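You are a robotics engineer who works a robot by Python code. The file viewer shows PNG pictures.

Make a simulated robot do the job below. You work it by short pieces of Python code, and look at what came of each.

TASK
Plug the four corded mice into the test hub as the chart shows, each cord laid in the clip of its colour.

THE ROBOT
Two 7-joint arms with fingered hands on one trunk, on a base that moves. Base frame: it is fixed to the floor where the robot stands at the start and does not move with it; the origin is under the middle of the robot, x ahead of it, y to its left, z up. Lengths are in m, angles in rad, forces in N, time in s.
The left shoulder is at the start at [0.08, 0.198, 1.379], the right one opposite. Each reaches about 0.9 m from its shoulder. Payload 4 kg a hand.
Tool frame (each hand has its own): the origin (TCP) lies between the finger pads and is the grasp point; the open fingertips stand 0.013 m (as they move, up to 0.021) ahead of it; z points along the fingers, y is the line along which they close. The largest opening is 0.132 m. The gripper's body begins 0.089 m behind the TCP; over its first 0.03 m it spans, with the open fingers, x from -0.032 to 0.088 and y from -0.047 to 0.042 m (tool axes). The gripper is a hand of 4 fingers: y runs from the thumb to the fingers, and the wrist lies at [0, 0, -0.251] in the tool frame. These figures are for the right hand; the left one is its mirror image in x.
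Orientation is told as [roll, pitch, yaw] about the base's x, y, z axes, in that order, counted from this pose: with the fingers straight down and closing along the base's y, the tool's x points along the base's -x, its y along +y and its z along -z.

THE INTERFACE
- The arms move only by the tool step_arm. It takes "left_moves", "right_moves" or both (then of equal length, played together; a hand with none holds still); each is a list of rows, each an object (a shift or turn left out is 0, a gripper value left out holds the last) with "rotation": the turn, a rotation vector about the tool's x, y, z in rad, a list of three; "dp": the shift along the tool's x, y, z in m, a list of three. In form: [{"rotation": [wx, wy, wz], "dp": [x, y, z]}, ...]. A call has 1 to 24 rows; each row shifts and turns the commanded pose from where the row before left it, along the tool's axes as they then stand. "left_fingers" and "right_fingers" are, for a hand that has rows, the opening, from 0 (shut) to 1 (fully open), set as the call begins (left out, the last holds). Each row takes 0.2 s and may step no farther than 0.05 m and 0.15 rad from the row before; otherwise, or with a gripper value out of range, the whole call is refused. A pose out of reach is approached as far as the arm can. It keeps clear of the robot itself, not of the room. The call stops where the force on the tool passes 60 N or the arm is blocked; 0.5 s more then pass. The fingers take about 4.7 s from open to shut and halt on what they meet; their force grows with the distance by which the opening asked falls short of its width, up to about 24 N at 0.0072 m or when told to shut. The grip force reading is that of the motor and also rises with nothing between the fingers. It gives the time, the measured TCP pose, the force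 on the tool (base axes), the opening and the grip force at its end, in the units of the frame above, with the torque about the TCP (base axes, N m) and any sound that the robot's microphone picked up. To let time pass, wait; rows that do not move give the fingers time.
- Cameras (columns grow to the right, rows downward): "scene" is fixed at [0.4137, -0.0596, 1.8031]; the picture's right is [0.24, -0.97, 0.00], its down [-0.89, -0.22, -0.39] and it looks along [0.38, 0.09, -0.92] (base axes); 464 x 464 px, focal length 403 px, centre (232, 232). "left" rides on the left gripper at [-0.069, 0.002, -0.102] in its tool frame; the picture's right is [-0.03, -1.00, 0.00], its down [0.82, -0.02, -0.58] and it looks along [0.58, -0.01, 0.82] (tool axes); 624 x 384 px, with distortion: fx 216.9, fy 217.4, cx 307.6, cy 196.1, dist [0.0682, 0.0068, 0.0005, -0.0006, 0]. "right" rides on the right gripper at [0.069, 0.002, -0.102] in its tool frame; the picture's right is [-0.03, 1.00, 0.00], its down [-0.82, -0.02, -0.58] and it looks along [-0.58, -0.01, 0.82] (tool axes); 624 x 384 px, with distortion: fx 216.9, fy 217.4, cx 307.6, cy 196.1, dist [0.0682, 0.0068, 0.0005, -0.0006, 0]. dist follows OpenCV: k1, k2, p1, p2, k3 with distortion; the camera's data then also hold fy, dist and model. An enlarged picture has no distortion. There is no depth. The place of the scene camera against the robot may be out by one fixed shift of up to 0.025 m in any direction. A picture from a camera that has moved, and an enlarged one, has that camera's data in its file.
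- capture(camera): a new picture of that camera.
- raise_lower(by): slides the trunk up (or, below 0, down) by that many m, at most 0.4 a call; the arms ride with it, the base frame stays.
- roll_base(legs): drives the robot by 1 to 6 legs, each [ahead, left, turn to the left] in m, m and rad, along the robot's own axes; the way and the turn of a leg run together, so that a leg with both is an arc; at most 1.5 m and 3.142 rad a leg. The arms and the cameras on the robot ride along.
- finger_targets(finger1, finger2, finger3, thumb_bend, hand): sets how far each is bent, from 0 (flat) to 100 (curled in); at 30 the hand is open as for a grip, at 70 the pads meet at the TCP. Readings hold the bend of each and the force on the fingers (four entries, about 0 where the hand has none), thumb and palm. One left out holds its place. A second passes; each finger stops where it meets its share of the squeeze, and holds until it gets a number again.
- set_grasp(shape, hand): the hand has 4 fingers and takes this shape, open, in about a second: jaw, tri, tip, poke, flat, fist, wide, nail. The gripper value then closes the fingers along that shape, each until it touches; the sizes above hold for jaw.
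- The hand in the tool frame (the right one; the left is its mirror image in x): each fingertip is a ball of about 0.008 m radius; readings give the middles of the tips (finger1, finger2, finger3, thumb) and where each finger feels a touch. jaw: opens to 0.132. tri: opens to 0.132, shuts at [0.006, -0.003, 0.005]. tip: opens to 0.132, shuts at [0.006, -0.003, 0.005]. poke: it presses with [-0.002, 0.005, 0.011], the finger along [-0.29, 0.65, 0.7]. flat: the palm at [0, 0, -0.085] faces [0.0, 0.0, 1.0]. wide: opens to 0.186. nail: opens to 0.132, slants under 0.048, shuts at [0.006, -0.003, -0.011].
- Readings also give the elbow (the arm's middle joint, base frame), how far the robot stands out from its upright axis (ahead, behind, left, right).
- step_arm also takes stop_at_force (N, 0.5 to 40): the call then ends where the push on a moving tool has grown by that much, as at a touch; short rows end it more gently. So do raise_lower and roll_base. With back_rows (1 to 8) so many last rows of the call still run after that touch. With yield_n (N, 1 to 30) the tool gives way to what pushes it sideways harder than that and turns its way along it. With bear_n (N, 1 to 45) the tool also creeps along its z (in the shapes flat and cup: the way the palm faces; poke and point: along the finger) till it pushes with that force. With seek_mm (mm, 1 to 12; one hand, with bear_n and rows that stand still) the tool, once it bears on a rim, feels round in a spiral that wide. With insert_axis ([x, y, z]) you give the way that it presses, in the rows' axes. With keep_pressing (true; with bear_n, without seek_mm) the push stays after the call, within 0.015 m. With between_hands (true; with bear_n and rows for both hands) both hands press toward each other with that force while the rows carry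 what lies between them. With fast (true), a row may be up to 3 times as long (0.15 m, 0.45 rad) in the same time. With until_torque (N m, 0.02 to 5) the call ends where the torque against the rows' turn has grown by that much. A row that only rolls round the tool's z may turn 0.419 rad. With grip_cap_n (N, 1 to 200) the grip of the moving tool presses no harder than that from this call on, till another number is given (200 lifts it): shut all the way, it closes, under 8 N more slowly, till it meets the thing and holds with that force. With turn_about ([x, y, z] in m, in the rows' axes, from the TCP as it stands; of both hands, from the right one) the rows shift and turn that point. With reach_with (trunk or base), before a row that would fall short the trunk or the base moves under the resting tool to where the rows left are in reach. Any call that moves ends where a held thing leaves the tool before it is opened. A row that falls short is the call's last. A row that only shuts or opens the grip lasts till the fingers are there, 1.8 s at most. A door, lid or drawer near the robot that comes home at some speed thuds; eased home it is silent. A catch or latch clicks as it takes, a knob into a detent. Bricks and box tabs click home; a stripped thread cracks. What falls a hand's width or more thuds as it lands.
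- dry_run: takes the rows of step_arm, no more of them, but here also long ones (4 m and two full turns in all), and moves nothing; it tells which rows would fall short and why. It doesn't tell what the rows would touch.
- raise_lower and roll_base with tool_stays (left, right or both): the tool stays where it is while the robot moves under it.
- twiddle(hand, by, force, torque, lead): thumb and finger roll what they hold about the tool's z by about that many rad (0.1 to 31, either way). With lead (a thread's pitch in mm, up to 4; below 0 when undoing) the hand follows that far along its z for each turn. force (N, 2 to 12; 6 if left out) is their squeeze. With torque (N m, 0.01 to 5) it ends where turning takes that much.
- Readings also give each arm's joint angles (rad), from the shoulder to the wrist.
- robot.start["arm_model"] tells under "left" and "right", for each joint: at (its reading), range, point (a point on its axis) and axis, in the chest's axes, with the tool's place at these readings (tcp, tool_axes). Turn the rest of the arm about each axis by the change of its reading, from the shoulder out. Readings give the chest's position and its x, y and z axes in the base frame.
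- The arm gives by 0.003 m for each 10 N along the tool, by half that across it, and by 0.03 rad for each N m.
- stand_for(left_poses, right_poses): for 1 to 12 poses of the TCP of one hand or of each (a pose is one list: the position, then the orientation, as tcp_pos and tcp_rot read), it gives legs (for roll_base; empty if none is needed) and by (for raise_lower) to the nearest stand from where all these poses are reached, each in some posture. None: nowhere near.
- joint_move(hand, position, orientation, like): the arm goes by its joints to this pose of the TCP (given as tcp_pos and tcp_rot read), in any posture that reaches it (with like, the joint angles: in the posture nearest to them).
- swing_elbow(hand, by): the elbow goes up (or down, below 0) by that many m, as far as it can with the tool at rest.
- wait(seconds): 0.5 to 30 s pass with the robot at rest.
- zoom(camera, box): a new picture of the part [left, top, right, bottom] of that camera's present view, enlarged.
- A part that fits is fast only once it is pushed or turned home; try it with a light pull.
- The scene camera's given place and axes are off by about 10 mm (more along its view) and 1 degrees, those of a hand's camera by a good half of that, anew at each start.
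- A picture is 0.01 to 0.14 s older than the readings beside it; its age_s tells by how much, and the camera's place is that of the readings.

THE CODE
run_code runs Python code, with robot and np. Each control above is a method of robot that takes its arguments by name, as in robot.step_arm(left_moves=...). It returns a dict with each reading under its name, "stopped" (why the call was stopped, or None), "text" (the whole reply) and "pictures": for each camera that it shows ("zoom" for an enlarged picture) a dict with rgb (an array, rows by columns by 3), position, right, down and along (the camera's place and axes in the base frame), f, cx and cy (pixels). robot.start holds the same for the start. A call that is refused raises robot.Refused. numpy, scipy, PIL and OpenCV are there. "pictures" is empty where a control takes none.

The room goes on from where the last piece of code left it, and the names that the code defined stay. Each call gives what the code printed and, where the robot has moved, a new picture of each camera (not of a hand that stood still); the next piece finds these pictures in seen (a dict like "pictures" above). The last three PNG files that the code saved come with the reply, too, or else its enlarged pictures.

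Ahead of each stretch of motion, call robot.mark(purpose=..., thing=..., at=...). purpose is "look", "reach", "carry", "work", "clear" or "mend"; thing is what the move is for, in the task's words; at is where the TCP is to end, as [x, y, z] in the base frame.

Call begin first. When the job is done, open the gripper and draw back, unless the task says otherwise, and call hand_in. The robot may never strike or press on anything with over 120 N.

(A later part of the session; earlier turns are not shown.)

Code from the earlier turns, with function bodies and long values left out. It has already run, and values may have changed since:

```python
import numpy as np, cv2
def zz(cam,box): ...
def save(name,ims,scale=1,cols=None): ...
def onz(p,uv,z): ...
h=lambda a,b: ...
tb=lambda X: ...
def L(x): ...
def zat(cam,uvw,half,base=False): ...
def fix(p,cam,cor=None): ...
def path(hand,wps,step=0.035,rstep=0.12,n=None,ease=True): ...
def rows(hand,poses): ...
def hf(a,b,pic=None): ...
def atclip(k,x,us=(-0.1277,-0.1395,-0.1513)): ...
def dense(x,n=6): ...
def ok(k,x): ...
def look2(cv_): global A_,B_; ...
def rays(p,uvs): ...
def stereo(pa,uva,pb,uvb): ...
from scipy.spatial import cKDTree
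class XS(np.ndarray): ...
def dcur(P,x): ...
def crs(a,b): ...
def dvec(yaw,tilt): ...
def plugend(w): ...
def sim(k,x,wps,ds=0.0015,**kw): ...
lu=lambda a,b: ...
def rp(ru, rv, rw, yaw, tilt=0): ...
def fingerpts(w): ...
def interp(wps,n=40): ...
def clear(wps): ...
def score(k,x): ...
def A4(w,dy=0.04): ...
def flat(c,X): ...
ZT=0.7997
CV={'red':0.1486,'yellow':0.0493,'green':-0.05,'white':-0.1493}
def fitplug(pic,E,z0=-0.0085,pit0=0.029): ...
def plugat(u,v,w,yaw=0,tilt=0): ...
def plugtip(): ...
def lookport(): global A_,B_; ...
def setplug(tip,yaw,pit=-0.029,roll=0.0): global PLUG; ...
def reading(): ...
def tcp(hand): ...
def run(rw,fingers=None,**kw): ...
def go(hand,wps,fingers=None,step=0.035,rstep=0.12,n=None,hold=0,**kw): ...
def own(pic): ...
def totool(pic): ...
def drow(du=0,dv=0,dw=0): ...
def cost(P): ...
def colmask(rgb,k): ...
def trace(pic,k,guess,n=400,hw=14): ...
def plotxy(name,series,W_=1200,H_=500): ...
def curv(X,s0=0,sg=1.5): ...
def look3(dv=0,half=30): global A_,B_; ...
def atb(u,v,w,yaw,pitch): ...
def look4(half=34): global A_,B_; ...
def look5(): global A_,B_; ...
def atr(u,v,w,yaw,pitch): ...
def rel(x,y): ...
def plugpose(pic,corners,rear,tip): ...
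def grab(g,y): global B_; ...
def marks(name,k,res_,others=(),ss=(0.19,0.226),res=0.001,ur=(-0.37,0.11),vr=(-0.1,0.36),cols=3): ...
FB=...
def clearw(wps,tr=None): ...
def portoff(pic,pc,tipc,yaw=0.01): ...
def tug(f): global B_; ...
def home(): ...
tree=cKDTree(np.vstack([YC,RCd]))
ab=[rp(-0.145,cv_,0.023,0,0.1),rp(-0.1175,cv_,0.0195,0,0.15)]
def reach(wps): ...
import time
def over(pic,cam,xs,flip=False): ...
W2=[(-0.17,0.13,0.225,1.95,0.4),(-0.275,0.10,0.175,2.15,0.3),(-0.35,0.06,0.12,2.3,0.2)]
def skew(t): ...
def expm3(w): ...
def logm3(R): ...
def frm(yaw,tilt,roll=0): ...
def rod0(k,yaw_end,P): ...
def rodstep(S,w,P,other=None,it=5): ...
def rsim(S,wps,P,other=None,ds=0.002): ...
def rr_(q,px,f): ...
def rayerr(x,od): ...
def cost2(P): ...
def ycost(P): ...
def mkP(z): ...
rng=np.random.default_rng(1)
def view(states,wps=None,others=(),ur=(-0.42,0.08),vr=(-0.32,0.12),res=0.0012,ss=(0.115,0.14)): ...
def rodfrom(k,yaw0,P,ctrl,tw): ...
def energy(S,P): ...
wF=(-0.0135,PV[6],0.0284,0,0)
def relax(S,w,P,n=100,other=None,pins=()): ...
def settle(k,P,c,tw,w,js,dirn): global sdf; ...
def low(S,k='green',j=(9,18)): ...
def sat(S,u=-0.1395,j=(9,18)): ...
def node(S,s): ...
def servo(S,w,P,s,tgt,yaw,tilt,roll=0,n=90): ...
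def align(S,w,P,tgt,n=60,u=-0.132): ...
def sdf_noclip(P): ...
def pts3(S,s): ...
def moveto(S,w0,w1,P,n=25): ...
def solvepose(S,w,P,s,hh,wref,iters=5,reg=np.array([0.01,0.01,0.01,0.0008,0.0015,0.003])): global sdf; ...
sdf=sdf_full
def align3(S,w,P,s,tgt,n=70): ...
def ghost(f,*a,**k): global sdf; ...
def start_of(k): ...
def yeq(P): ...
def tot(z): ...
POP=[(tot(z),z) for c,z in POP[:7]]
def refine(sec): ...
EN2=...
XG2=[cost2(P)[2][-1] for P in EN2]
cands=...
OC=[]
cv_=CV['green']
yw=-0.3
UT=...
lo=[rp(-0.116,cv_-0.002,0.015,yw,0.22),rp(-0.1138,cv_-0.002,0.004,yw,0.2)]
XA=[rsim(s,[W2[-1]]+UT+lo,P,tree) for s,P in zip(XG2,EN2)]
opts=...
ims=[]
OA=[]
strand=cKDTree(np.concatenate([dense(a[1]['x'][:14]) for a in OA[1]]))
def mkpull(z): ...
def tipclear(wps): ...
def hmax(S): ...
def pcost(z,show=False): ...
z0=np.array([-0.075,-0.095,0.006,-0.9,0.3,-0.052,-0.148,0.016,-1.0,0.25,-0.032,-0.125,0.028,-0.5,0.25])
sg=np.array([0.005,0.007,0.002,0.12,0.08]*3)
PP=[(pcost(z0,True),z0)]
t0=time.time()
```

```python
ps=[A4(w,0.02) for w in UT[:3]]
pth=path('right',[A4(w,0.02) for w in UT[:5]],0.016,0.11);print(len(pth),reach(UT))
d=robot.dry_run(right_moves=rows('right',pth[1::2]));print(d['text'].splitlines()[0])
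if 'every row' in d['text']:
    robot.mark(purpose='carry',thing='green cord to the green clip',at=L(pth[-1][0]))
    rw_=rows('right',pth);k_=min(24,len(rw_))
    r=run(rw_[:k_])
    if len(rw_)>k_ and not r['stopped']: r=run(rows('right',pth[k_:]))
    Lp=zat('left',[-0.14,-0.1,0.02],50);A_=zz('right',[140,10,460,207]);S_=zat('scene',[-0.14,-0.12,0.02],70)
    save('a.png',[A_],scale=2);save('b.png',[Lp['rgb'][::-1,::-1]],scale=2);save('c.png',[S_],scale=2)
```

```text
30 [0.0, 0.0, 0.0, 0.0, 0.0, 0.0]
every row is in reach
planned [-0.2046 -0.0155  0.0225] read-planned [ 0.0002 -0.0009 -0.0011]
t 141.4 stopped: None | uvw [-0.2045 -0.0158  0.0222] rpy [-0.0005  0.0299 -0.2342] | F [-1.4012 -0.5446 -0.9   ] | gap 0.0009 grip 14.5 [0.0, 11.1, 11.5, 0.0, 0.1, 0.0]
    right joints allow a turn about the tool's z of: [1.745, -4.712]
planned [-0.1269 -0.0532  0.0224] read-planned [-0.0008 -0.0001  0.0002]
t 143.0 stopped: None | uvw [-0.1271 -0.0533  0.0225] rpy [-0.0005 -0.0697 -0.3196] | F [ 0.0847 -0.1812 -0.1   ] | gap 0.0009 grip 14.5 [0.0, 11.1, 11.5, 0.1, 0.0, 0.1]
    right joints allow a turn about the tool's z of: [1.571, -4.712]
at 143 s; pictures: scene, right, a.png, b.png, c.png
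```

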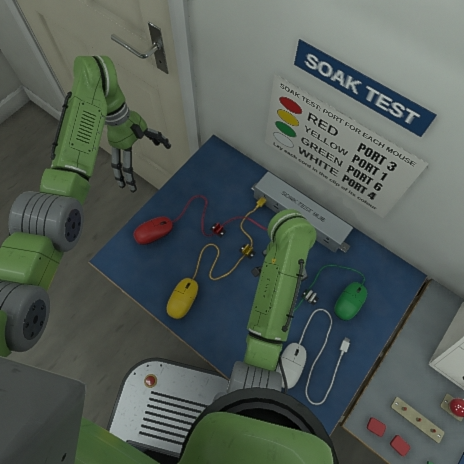

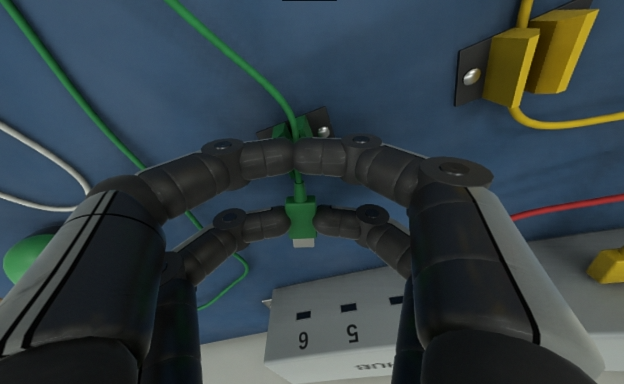

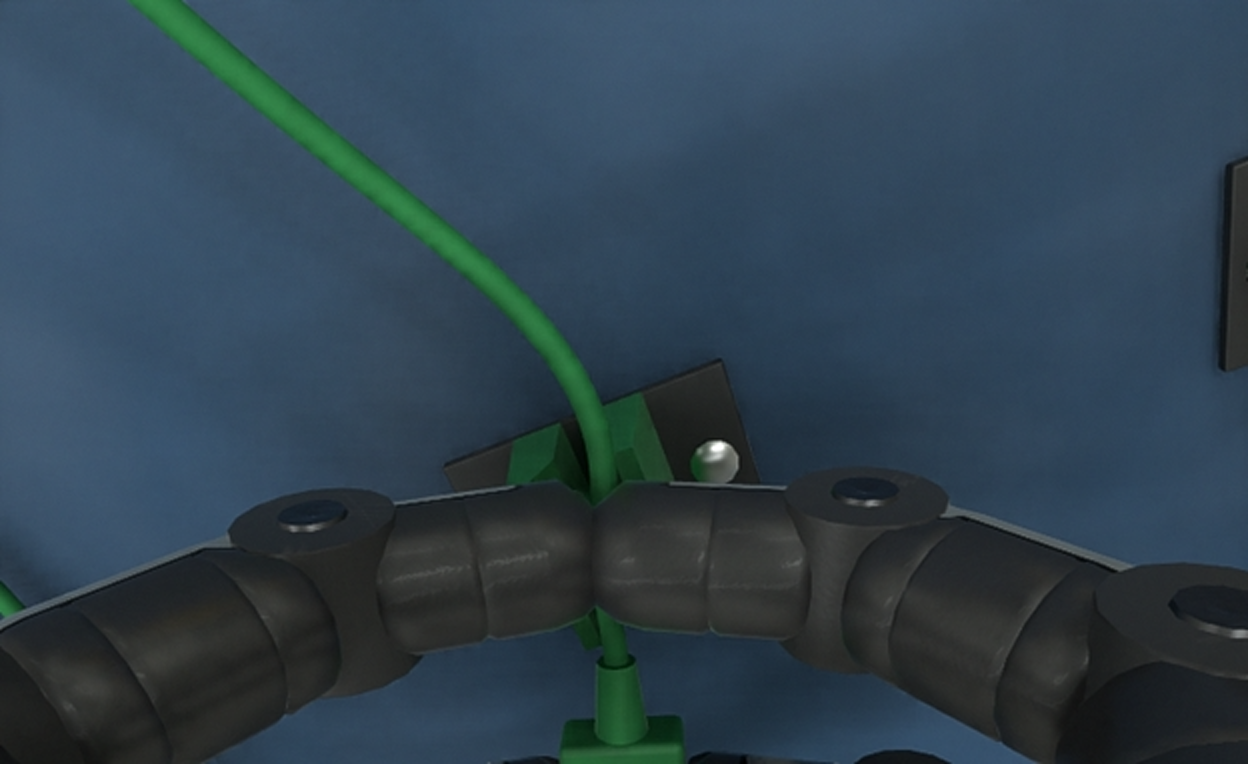

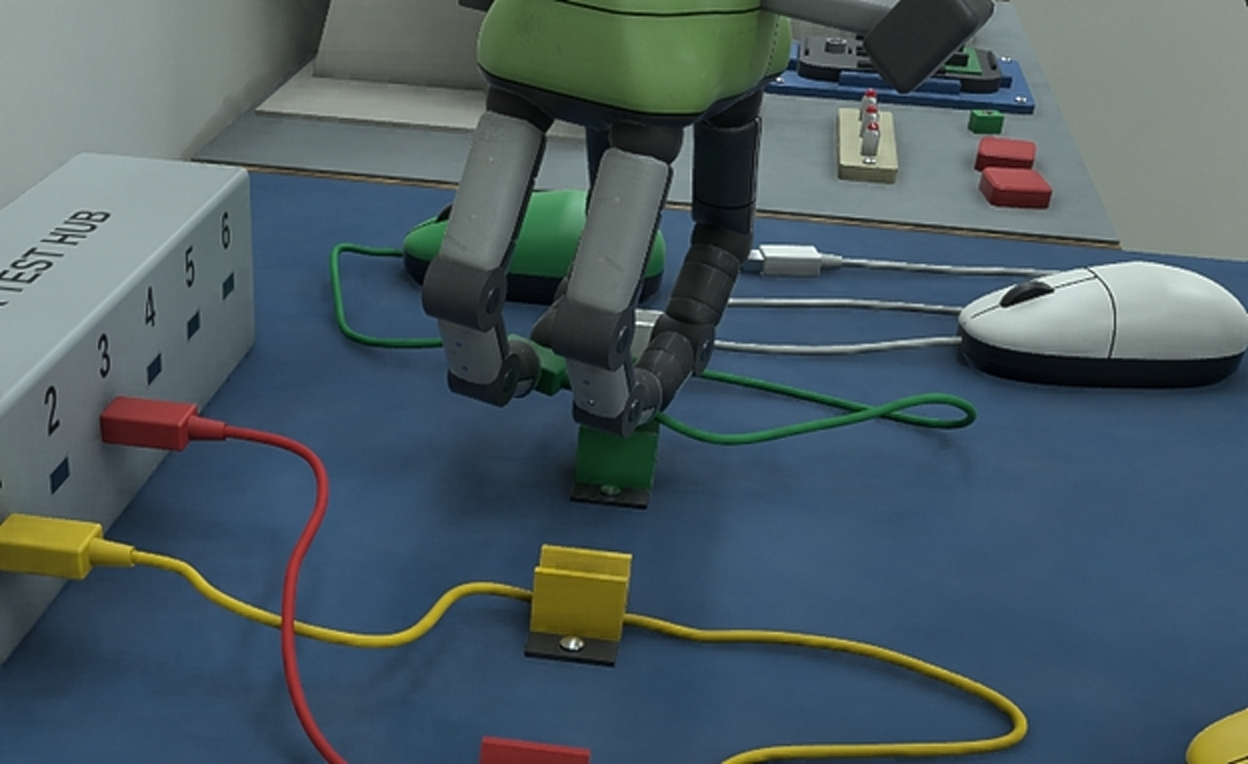

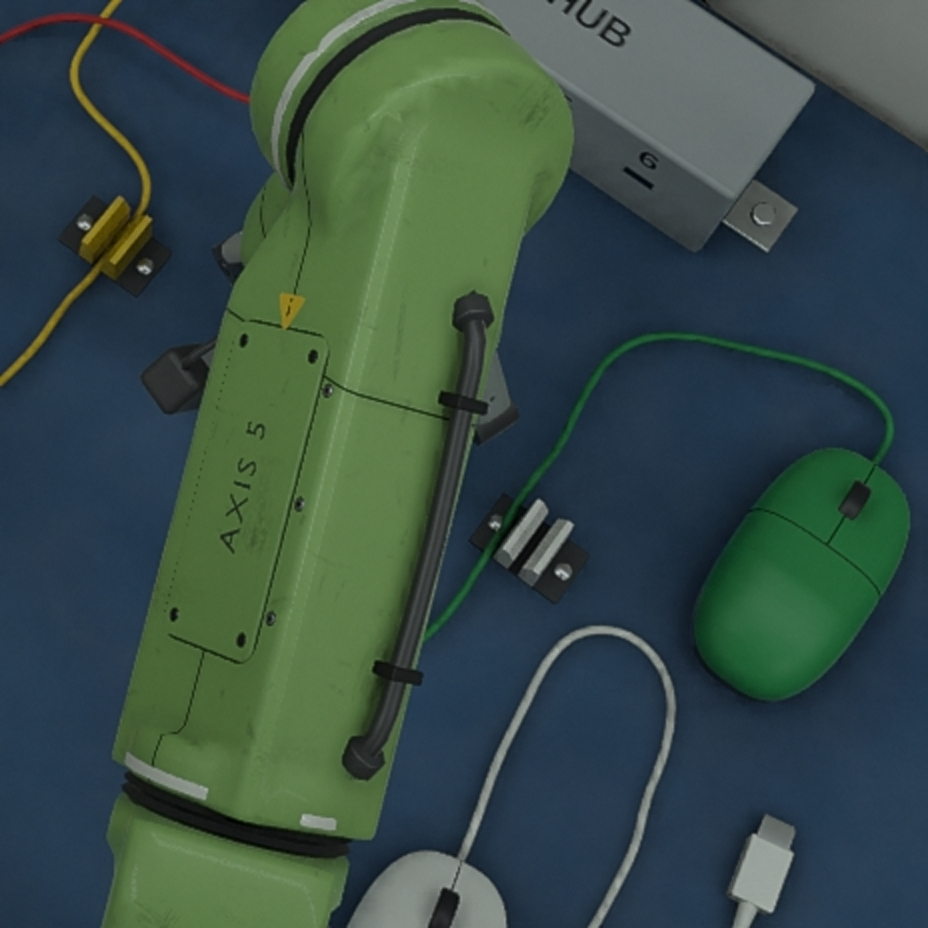

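```python
qr=own(A_);ql=fix(Lp,'left')
tr_=[(603,490),(598,440),(583,390),(555,345),(515,300),(470,260),(400,205),(320,140),(240,75),(160,8)]
lp_=[(660,415),(680,428),(705,438),(740,439),(790,430),(850,417),(900,404),(935,398)]
C_=stereo(qr,[h(*p) for p in tr_],ql,[hf(*p) for p in lp_]);print(C_)
print(np.array([tb(onz(qr,h(*p),ZT+0.021)) for p in tr_]))
print('clip',[tb(onz(qr,h(*p),ZT+w)) for p,w in(((445,465),0.002),((720,360),0.002))])
print([a[4]['x'][-5:].round(4).tolist() for a in XA[:2]])
save('a.png',[over(Lp,'left',[a[4]['x'] for a in XA],True)]);save('b.png',[over(A_,'right',[a[4]['x'][-7:] for a in XA])])
```

```text
[[-0.1507 -0.0453  0.0269  0.0009]
 [-0.1554 -0.0441  0.0249  0.    ]
 [-0.1603 -0.0439  0.0228  0.    ]
 [-0.1651 -0.0451  0.021   0.0001]
 [-0.1703 -0.0473  0.0199  0.0001]
 [-0.1752 -0.05    0.0195  0.0002]
 [-0.1819 -0.0541  0.0196  0.    ]
 [-0.1891 -0.0581  0.0204  0.    ]
 [-0.1956 -0.0616  0.0212  0.0002]
 [-0.2017 -0.0648  0.022   0.0001]]
[[-0.1483 -0.0466  0.021 ]
 [-0.154  -0.0448  0.021 ]
 [-0.1597 -0.0442  0.021 ]
 [-0.1651 -0.0451  0.021 ]
 [-0.1705 -0.0471  0.021 ]
 [-0.1754 -0.0497  0.021 ]
 [-0.182  -0.0537  0.021 ]
 [-0.1891 -0.0579  0.021 ]
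 [-0.1957 -0.0617  0.021 ]
 [-0.2019 -0.0652  0.021 ]]
clip [array([-0.1514, -0.0694,  0.002 ]), array([-0.1515, -0.0299,  0.002 ])]
[[[-0.2016, -0.069, 0.0149], [-0.1847, -0.0582, 0.0152], [-0.1668, -0.0499, 0.0188], [-0.1478, -0.0474, 0.0246], [-0.1289, -0.053, 0.0287]], [[-0.203, -0.0626, 0.0116], [-0.1854, -0.0532, 0.0138], [-0.1668, -0.0473, 0.0186], [-0.1477, -0.0471, 0.0247], [-0.1289, -0.053, 0.0287]]]
at 143 s; pictures: a.png, b.png
```

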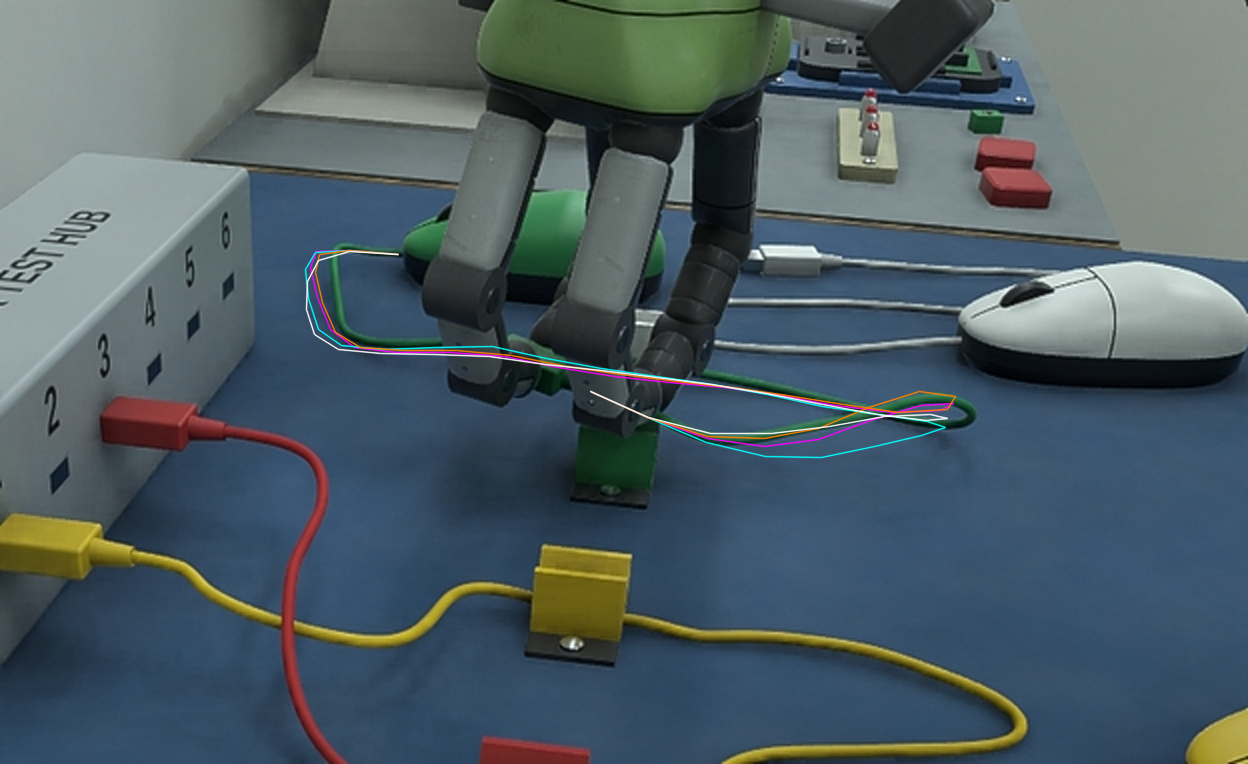

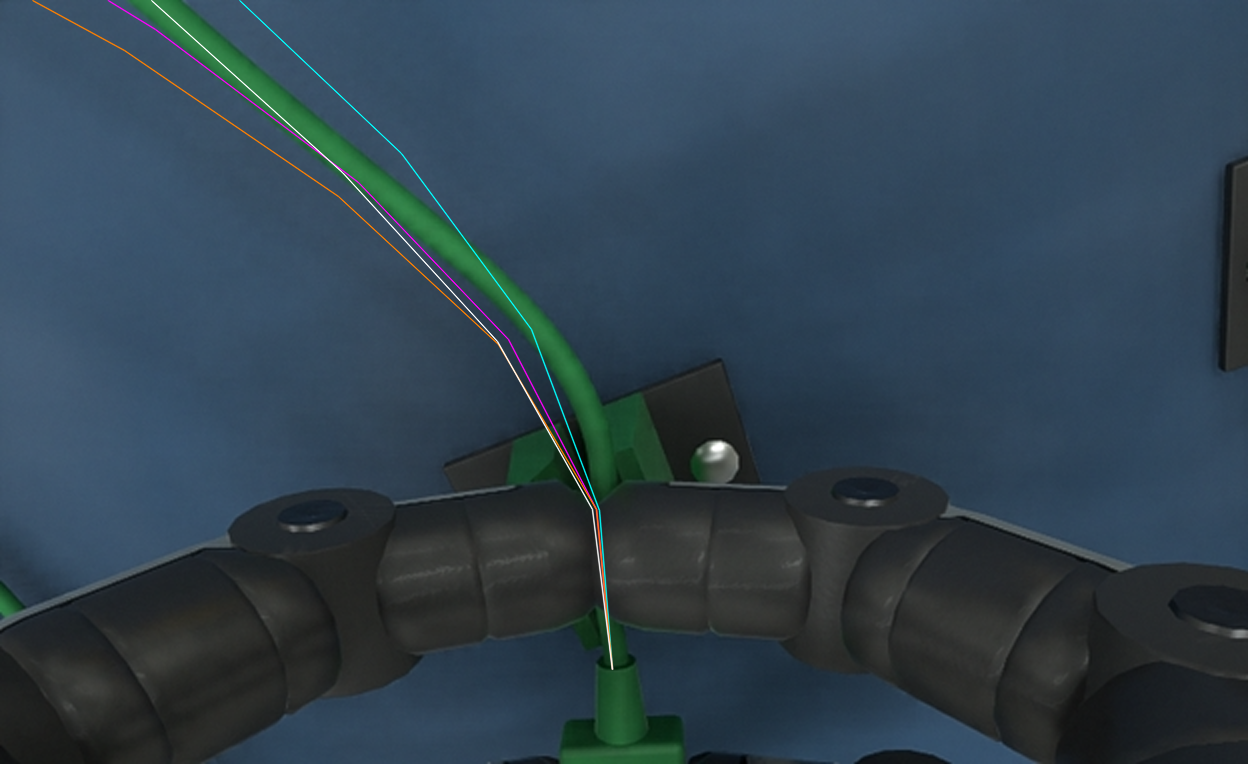

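```python
for yw,tl,dv_ in((-0.25,0.42,-0.003),(-0.45,0.42,-0.005),(-0.15,0.5,-0.001)):
    th=[rp(-0.139,cv_+dv_,0.0217,yw,tl),rp(-0.126,cv_+dv_,0.0215,yw,tl),rp(-0.116,cv_+dv_,0.016,yw,tl-0.08),rp(-0.1135,cv_+dv_,0.004,yw,0.2)]
    o=[rsim(a[4],[UT[4]]+th,P,tree,ds=0.001) for a,P in zip(XA,EN2)]
    for i in range(4): print(i,[atclip('green',a[i]['x'][20:]) for a in o])
    print(clearw([UT[4]]+th[:2]),clearw(th[1:3]),clearw(th[2:]))
print(FB)
```

```text
0 [[(-5.9, 30.1), (-2.9, 23.7), (-4.4, 18.5)], [(-5.8, 30.1), (-2.7, 23.5), (-3.0, 17.6)], [(-5.9, 30.2), (-2.8, 23.9), (-5.0, 18.9)], [(-6.1, 30.2), (-3.4, 23.9), (-5.2, 19.5)]]
1 [[(-2.5, 23.7), (-2.3, 20.4), (-3.5, 17.6)], [(-2.5, 23.6), (-1.8, 19.5), (-2.4, 16.1)], [(-2.4, 23.7), (-2.6, 20.8), (-4.2, 18.7)], [(-3.5, 24.9), (-5.4, 22.2), (-7.9, 20.5)]]
2 [[(-1.5, 17.8), (-1.0, 16.9), (-3.1, 16.9)], [(-1.2, 17.3), (-0.3, 15.7), (-1.5, 14.8)], [(-1.4, 17.5), (-1.1, 16.6), (-3.3, 17.2)], [(-4.7, 20.6), (-6.5, 20.3), (-9.8, 21.5)]]
3 [[(-0.5, 9.6), (0.0, 12.1), (-1.4, 15.2)], [(-0.7, 5.7), (-0.1, 5.2), (-1.1, 5.3)], [(-0.3, 5.6), (0.2, 5.7), (-1.1, 7.0)], [(-0.7, 11.4), (-0.7, 13.7), (-2.2, 17.3)]]
(array([0.0004, 1.    ]), array([59,  0])) (array([-0.0012,  1.    ]), array([28,  0])) (array([0.0003, 1.    ]), array([14,  0]))
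0 [[(-10.5, 30.7), (-5.0, 24.2), (-4.8, 19.1)], [(-10.5, 30.6), (-4.8, 23.9), (-3.5, 17.8)], [(-10.5, 30.7), (-5.1, 24.3), (-5.7, 19.5)], [(-10.7, 30.8), (-5.9, 24.4), (-6.1, 20.0)]]
1 [[(-4.5, 23.8), (-3.3, 20.6), (-3.6, 17.9)], [(-4.4, 23.6), (-2.6, 19.5), (-2.4, 16.0)], [(-5.2, 23.9), (-6.1, 21.8), (-8.1, 20.3)], [(-6.1, 25.0), (-6.7, 22.3), (-8.2, 20.4)]]
2 [[(-2.6, 17.7), (-1.2, 16.6), (-2.7, 16.4)], [(-2.1, 16.6), (-0.3, 14.5), (-1.0, 13.1)], [(-4.0, 19.2), (-4.0, 19.4), (-6.8, 20.8)], [(-6.3, 20.6), (-6.9, 20.3), (-9.5, 21.4)]]
3 [[(-1.3, 5.2), (-0.0, 4.8), (-0.9, 5.2)], [(-1.4, 4.4), (-0.1, 3.0), (-0.8, 2.2)], [(-1.2, 4.8), (-0.1, 4.5), (-0.9, 5.5)], [(-5.4, 18.0), (-6.2, 22.5), (-8.6, 26.9)]]
(array([0.0002, 1.    ]), array([59,  0])) (array([-0.0017,  1.    ]), array([31,  0])) (array([-0.0007,  1.    ]), array([16,  0]))
0 [[(-2.7, 30.9), (-1.1, 23.2), (-4.0, 17.2)], [(-2.7, 30.9), (-0.8, 23.4), (-2.0, 17.0)], [(-2.7, 30.9), (-0.9, 23.2), (-4.5, 17.3)], [(-2.8, 31.1), (-1.3, 23.9), (-4.2, 18.9)]]
1 [[(-0.7, 23.6), (-1.3, 19.9), (-3.4, 17.0)], [(-0.6, 23.4), (-0.6, 18.7), (-2.0, 15.0)], [(-0.6, 23.5), (-1.5, 20.1), (-3.9, 17.7)], [(-0.6, 25.0), (-2.4, 21.8), (-4.9, 19.6)]]
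2 [[(-0.2, 17.5), (-0.4, 16.3), (-2.9, 16.3)], [(0.1, 15.4), (0.2, 12.7), (-1.4, 11.0)], [(-0.1, 17.2), (-0.4, 16.1), (-3.1, 16.6)], [(-2.3, 20.1), (-4.3, 19.7), (-7.6, 21.0)]]
3 [[(0.4, 9.7), (0.2, 12.2), (-1.7, 15.4)], [(0.2, 6.1), (0.1, 5.9), (-1.3, 6.5)], [(0.5, 9.2), (0.3, 11.8), (-1.7, 15.5)], [(-0.1, 12.2), (-1.1, 15.1), (-3.5, 18.9)]]
(array([0.0009, 1.    ]), array([59,  0])) (array([-0.0005,  1.    ]), array([27,  0])) (array([0.0009, 1.    ]), array([15,  0]))
[[ 0.      0.014   0.008 ]
 [ 0.      0.024   0.0125]
 [ 0.      0.0347  0.0175]
 [ 0.      0.044   0.03  ]
 [ 0.      0.054   0.043 ]
 [ 0.      0.051   0.058 ]
 [ 0.     -0.014   0.008 ]
 [ 0.     -0.024   0.0125]
 [ 0.     -0.0347  0.0175]
 [ 0.     -0.044   0.03  ]
 [ 0.     -0.054   0.043 ]
 [ 0.     -0.051   0.058 ]
 [-0.036   0.0065  0.008 ]
 [-0.036   0.0165  0.0125]
 [-0.036   0.0272  0.0175]
 [-0.036   0.0365  0.03  ]
 [-0.036   0.0465  0.043 ]
 [-0.036   0.0435  0.058 ]
 [-0.036  -0.0065  0.008 ]
 [-0.036  -0.0165  0.0125]
 [-0.036  -0.0272  0.0175]
 [-0.036  -0.0365  0.03  ]
 [-0.036  -0.0465  0.043 ]
 [-0.036  -0.0435  0.058 ]
 [ 0.015   0.      0.008 ]]
at 143 s; pictures: none, as the robot has not moved
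```

```python
th=[rp(-0.139,cv_-0.002,0.0219,-0.33,0.42),rp(-0.125,cv_-0.0022,0.0213,-0.35,0.42)]
ps=[A4(w,0.02) for w in th]
robot.mark(purpose='carry',thing='green cord into the green clip',at=L(ps[-1][0]))
r=go('right',ps,step=0.005,rstep=0.08,stop_at_force=5)
look2(cv_)
```

```text
planned [-0.1055 -0.059   0.0271] read-planned [ 0.0003  0.0001 -0.0004]
t 145.3 stopped: None | uvw [-0.1054 -0.059   0.0269] rpy [-0.001  -0.3912 -0.3697] | F [ 0.1447  0.3988 -0.8   ] | gap 0.0009 grip 14.5 [0.0, 11.1, 11.5, 0.1, 0.0, 0.0]
    right joints allow a turn about the tool's z of: [1.222, -4.887]
at 145 s; pictures: scene, right, a.png, b.png
```

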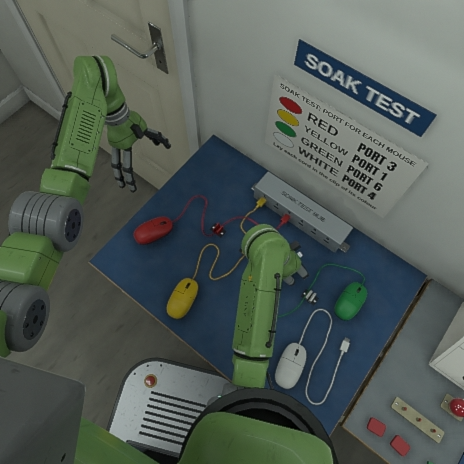

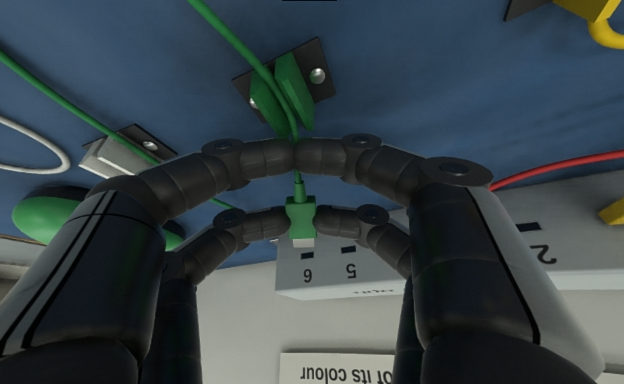

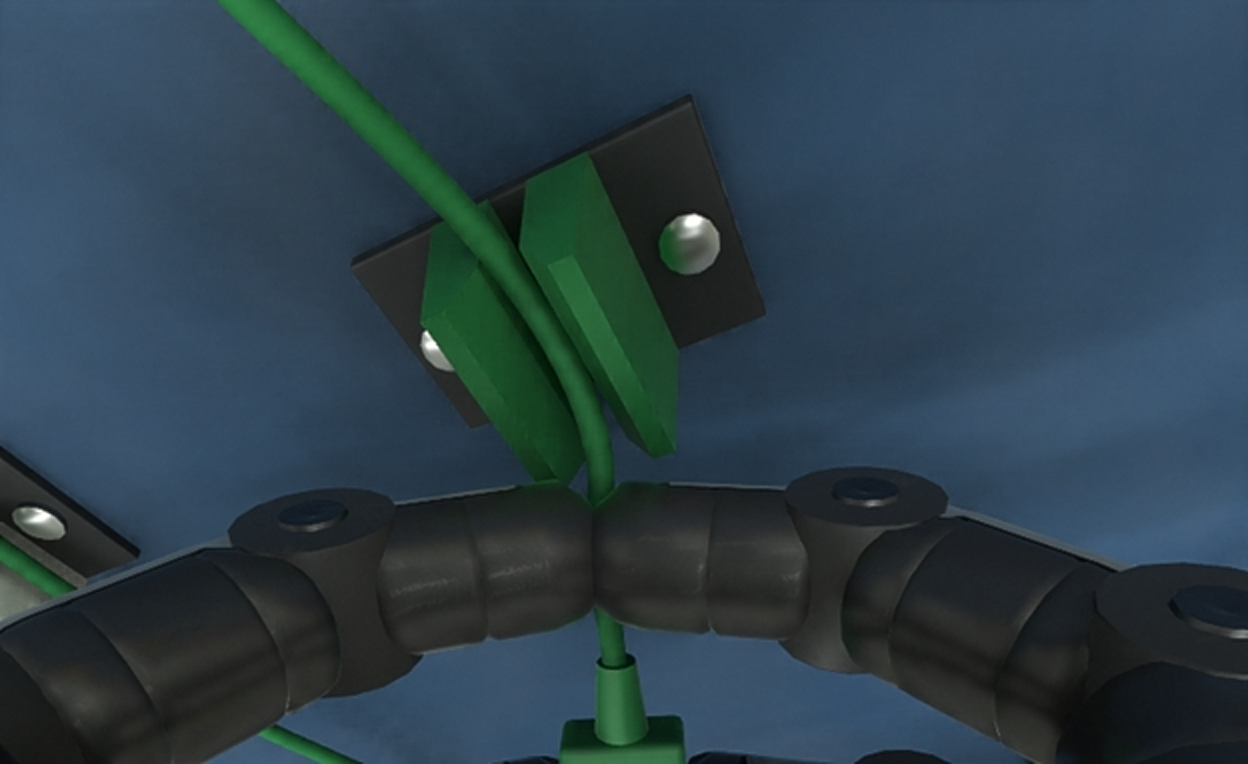

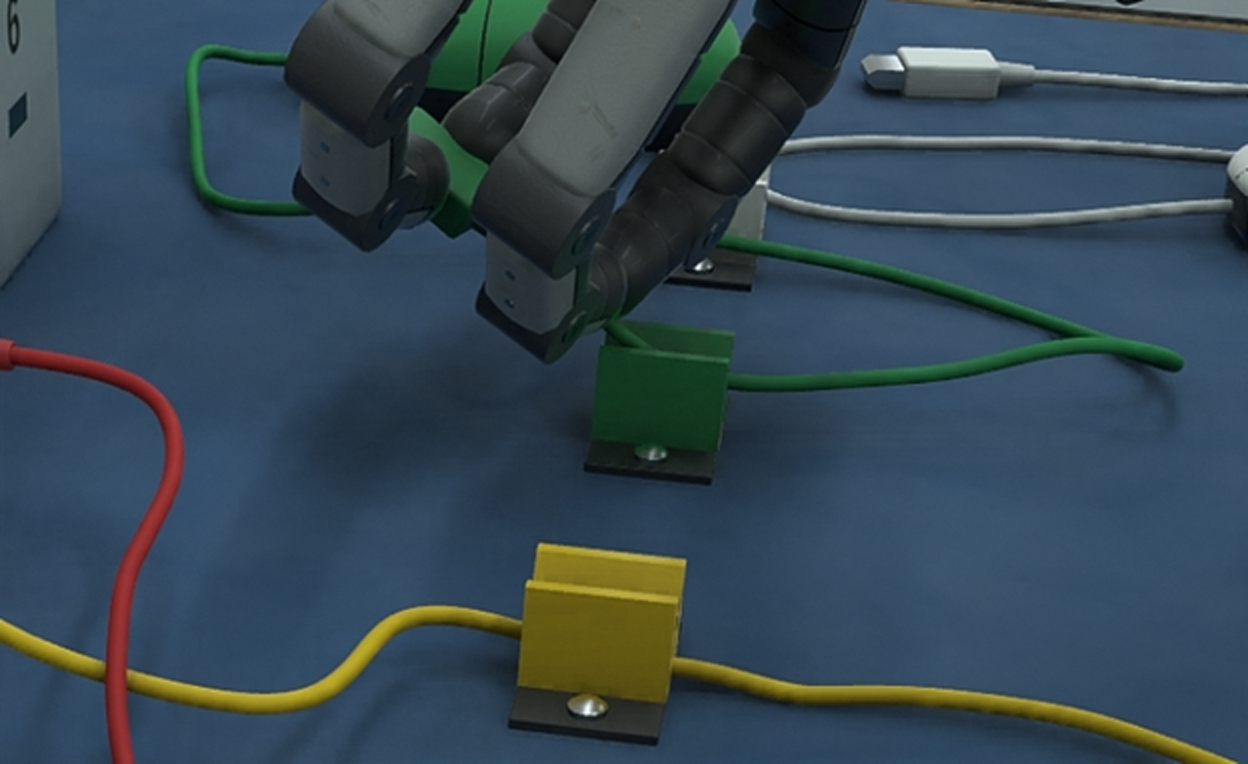

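```python
YREF=zat('left',[-0.1395,CV['yellow'],0.012],14);RREF=zat('left',[-0.1395,CV['red'],0.012],18)
th2=[rp(-0.1155,cv_-0.0025,0.0165,-0.38,0.36),rp(-0.112,cv_-0.0035,0.005,-0.42,0.27),rp(-0.098,-0.061,0.0035,-0.6,0.25)]
PL=[rp(-0.089,-0.092,0.007,-0.95,0.45),rp(-0.08,-0.167,0.021,-0.8,0.5),(-0.038,-0.129,0.025,-0.46,0.23),(-0.027,-0.1,0.0284,0,0),wF]
print(clearw([th[-1]]+th2),clearw([th2[-1]]+PL[:-1]),reach(th2+PL))
ps=[A4(w,0.02) for w in th2]
robot.mark(purpose='carry',thing='green cord into the green clip',at=L(ps[-1][0]))
r=go('right',ps,step=0.004,rstep=0.06,stop_at_force=5)
look2(cv_)
```

```text
(array([-0.,  1.]), array([5, 0])) (array([0.0015, 1.    ]), array([59,  0])) [0.0, 0.0, 0.0, 0.0, 0.0, 0.0, 0.0, 0.0]
planned [-0.0813 -0.072   0.0058] read-planned [-0.0001 -0.     -0.0004]
t 148.1 stopped: None | uvw [-0.0814 -0.072   0.0057] rpy [ 0.0002 -0.2214 -0.6198] | F [ 0.84   -0.3801  0.    ] | gap 0.0009 grip 14.4 [0.0, 11.2, 11.4, 0.0, 0.0, 0.0]
    right joints allow a turn about the tool's z of: [1.222, -5.061]
at 148 s; pictures: scene, right, a.png, b.png
```

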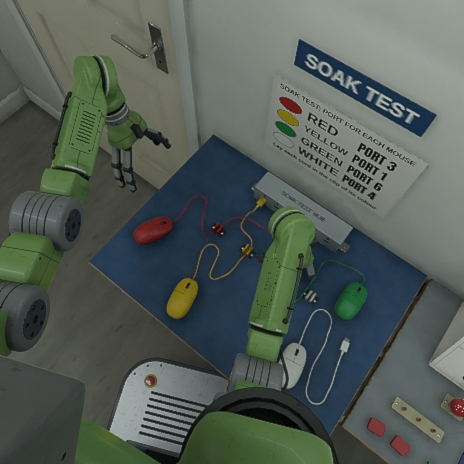

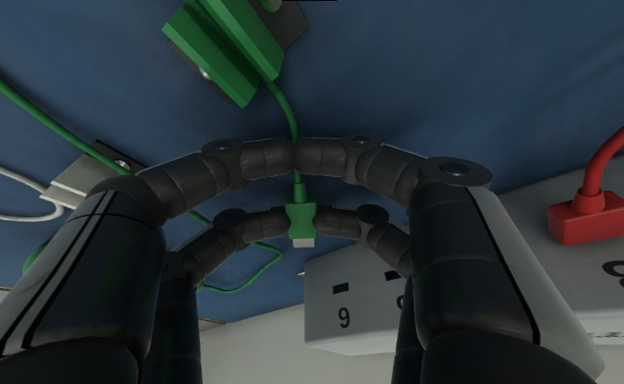

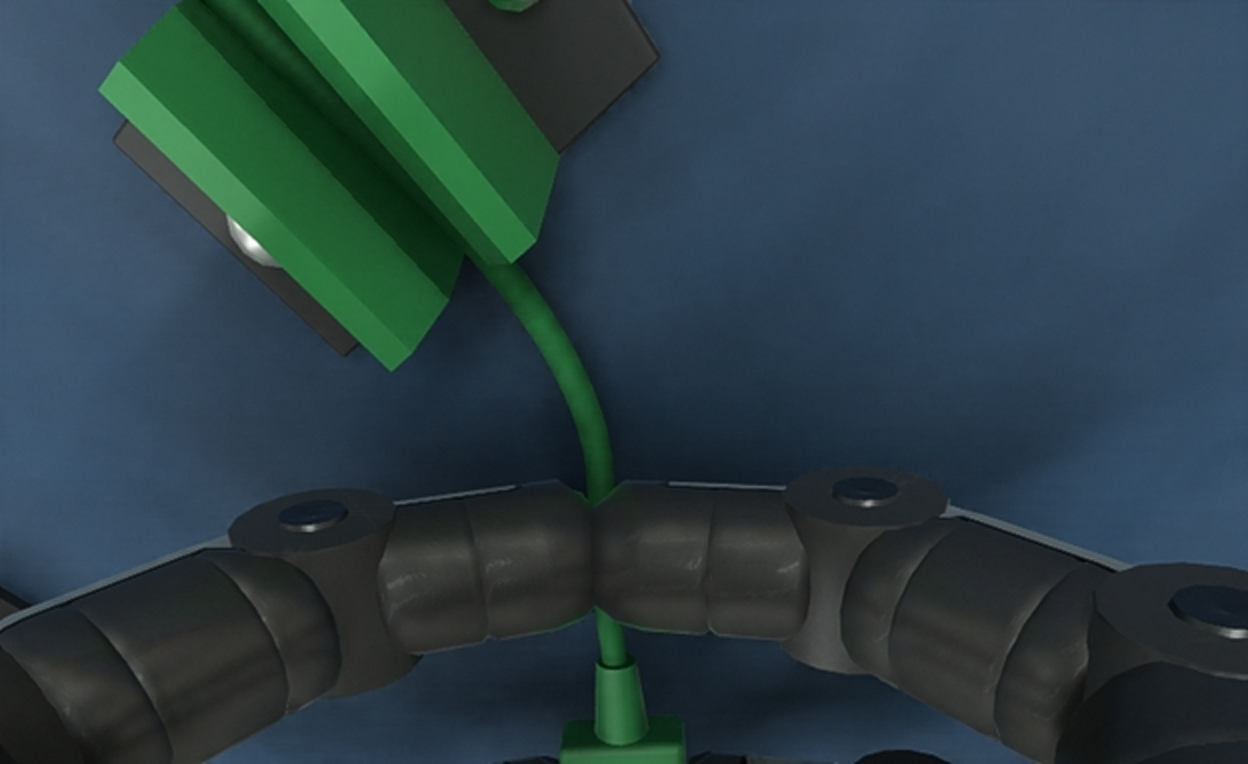

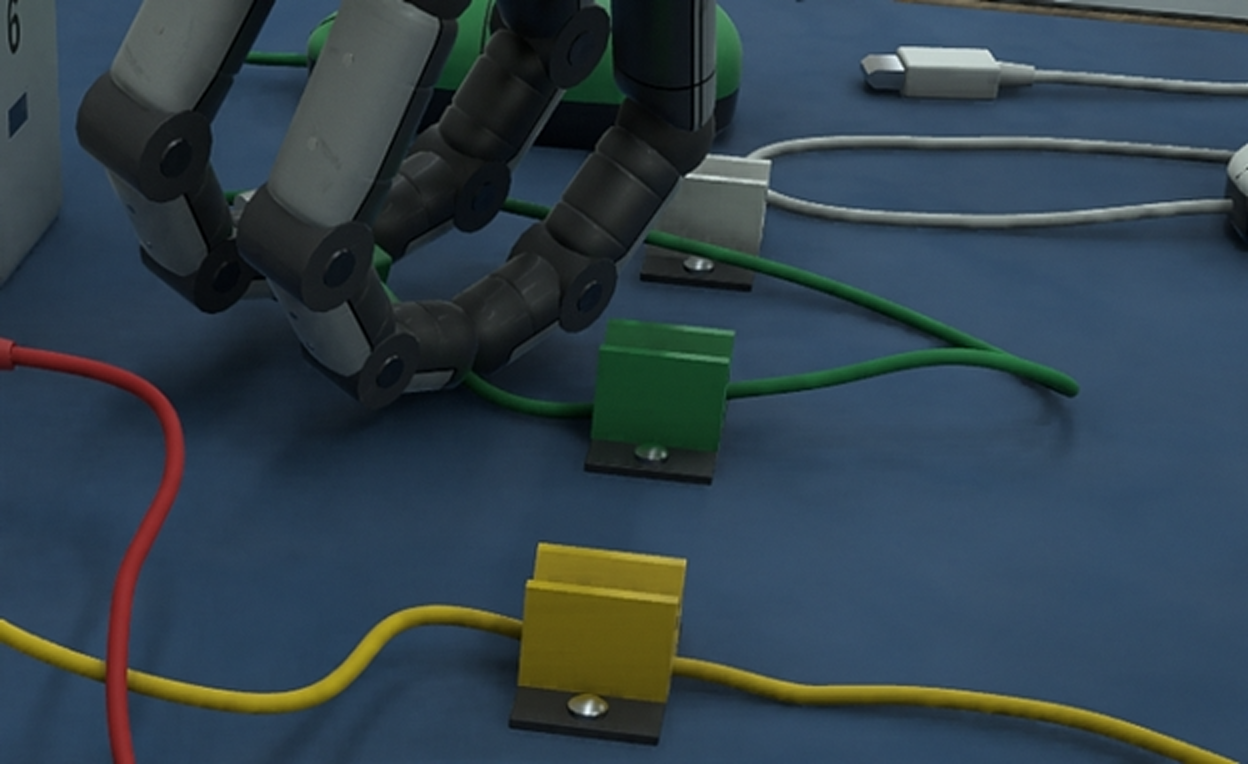

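```python
th3=[rp(-0.088,-0.09,0.006,-0.9,0.43),rp(-0.083,-0.118,0.011,-0.95,0.5)]
print(clearw([th2[-1]]+th3))
ps=[A4(w,0.02) for w in th3]
robot.mark(purpose='work',thing='draw the green cord through the green clip',at=L(ps[-1][0]))
r=go('right',ps,step=0.005,rstep=0.07,stop_at_force=6)
look2(cv_)
```

```text
(array([0.0128, 1.    ]), array([59,  0]))
planned [-0.0707 -0.1347  0.0184] read-planned [ 0.0006 -0.0002 -0.0012]
t 151.4 stopped: None | uvw [-0.0705 -0.1348  0.018 ] rpy [ 0.     -0.4687 -0.9709] | F [-0.2718 -0.127  -1.1   ] | gap 0.0009 grip 14.1 [0.1, 11.1, 11.4, 0.0, 0.0, 0.0]
    right joints allow a turn about the tool's z of: [0.873, -5.411]
at 151 s; pictures: scene, right, a.png, b.png
```

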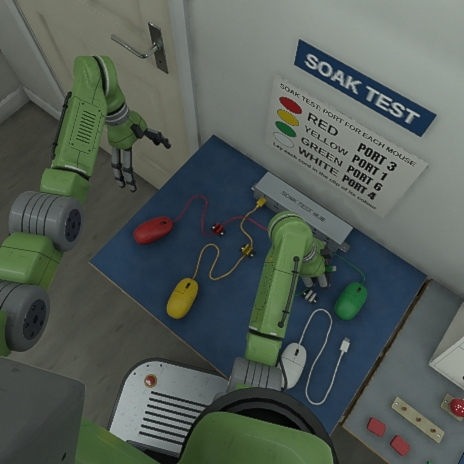

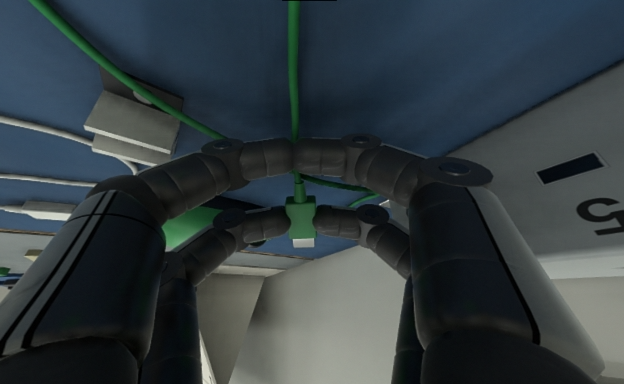

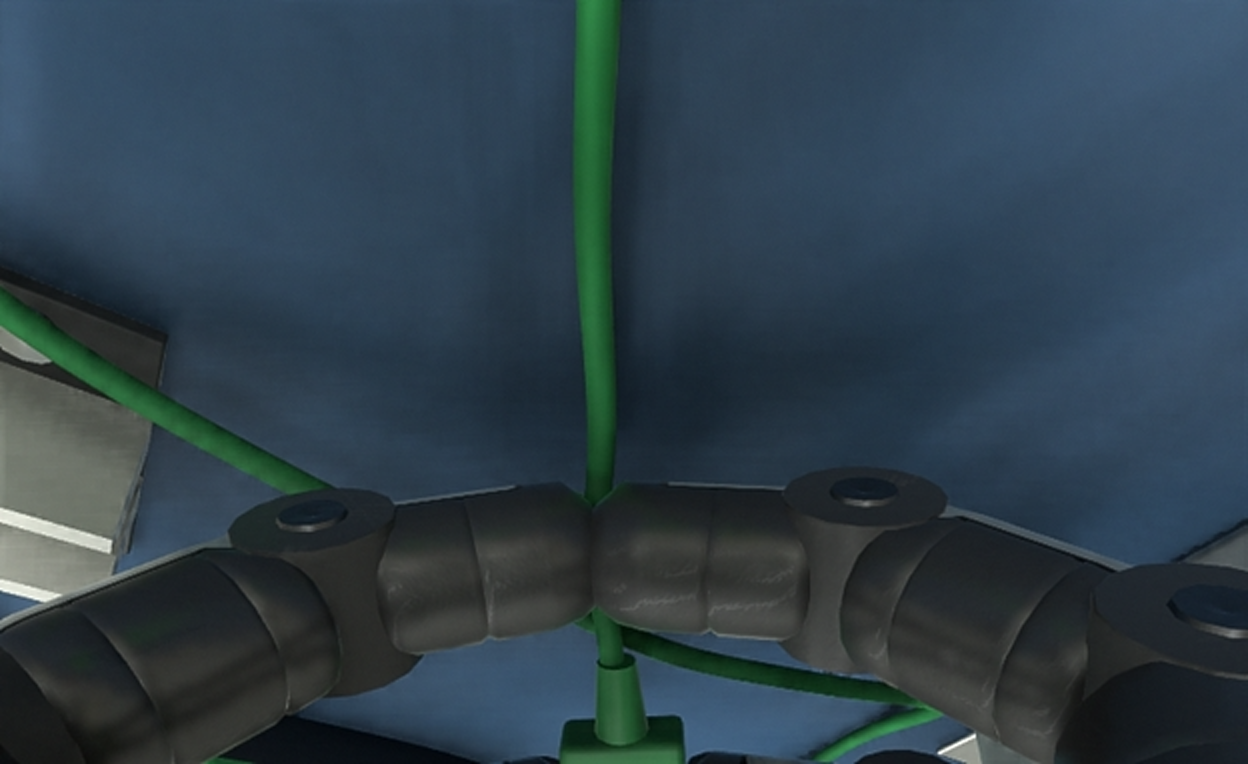

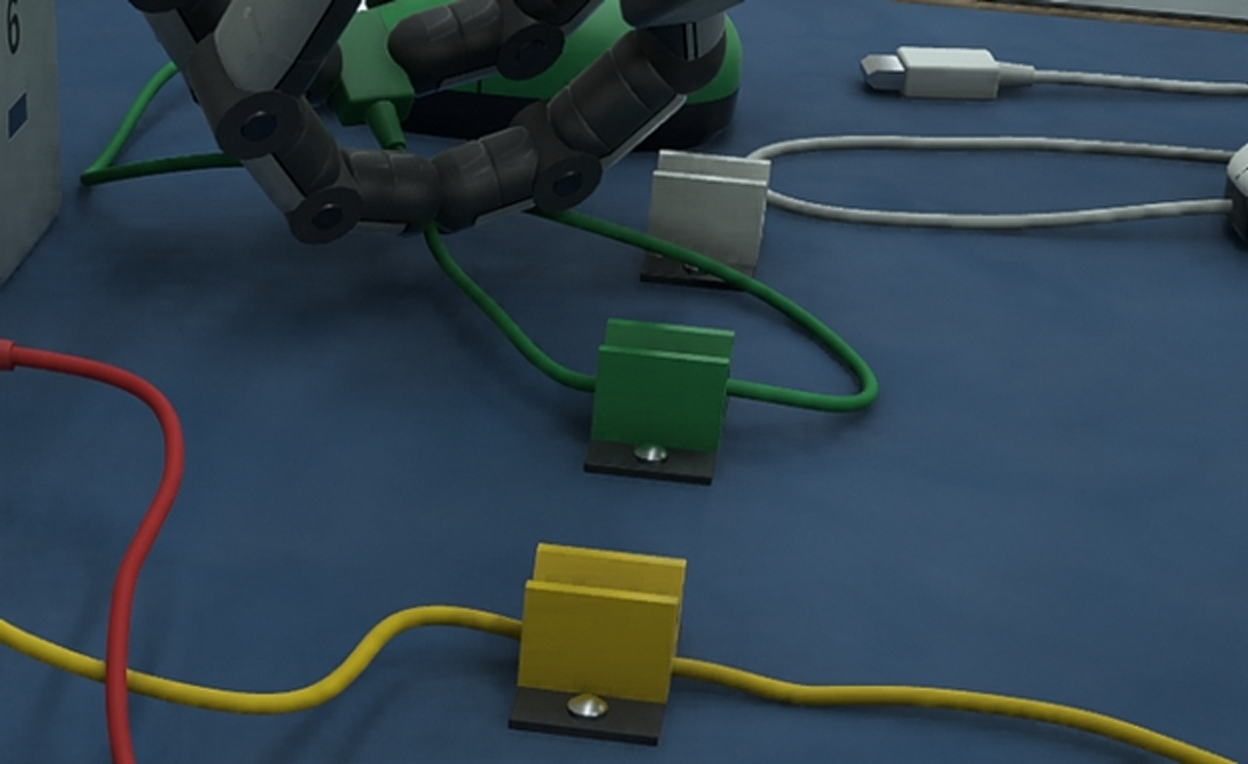

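```python
th4=[rp(-0.080,-0.14,0.014,-0.95,0.52),rp(-0.077,-0.165,0.018,-0.85,0.52)]
print(clearw([th3[-1]]+th4),tipclear([th3[-1]]+th4))
ps=[A4(w,0.02) for w in th4]
robot.mark(purpose='work',thing='draw the green cord through the green clip',at=L(ps[-1][0]))
r=go('right',ps,step=0.005,rstep=0.07,stop_at_force=6)
B_=zat('left',[-0.11,cv_-0.03,0.015],30);S_=zat('scene',[-0.1,-0.14,0.02],60);save('a.png',[S_],scale=2);save('b.png',[B_['rgb'][::-1,::-1]],scale=2)
```

```text
(array([0.0119, 1.    ]), array([6, 0])) 0.031335467632194414
planned [-0.0631 -0.1804  0.0258] read-planned [0.0001 0.0011 0.0007]
t 154.2 stopped: None | uvw [-0.0631 -0.1801  0.026 ] rpy [ 0.0002 -0.4897 -0.8692] | F [-0.0423  0.0906 -0.3   ] | gap 0.0009 grip 14.1 [0.0, 11.1, 11.5, 0.0, 0.0, 0.0]
    right joints allow a turn about the tool's z of: [1.047, -5.236]
at 154 s; pictures: scene, right, a.png, b.png
```

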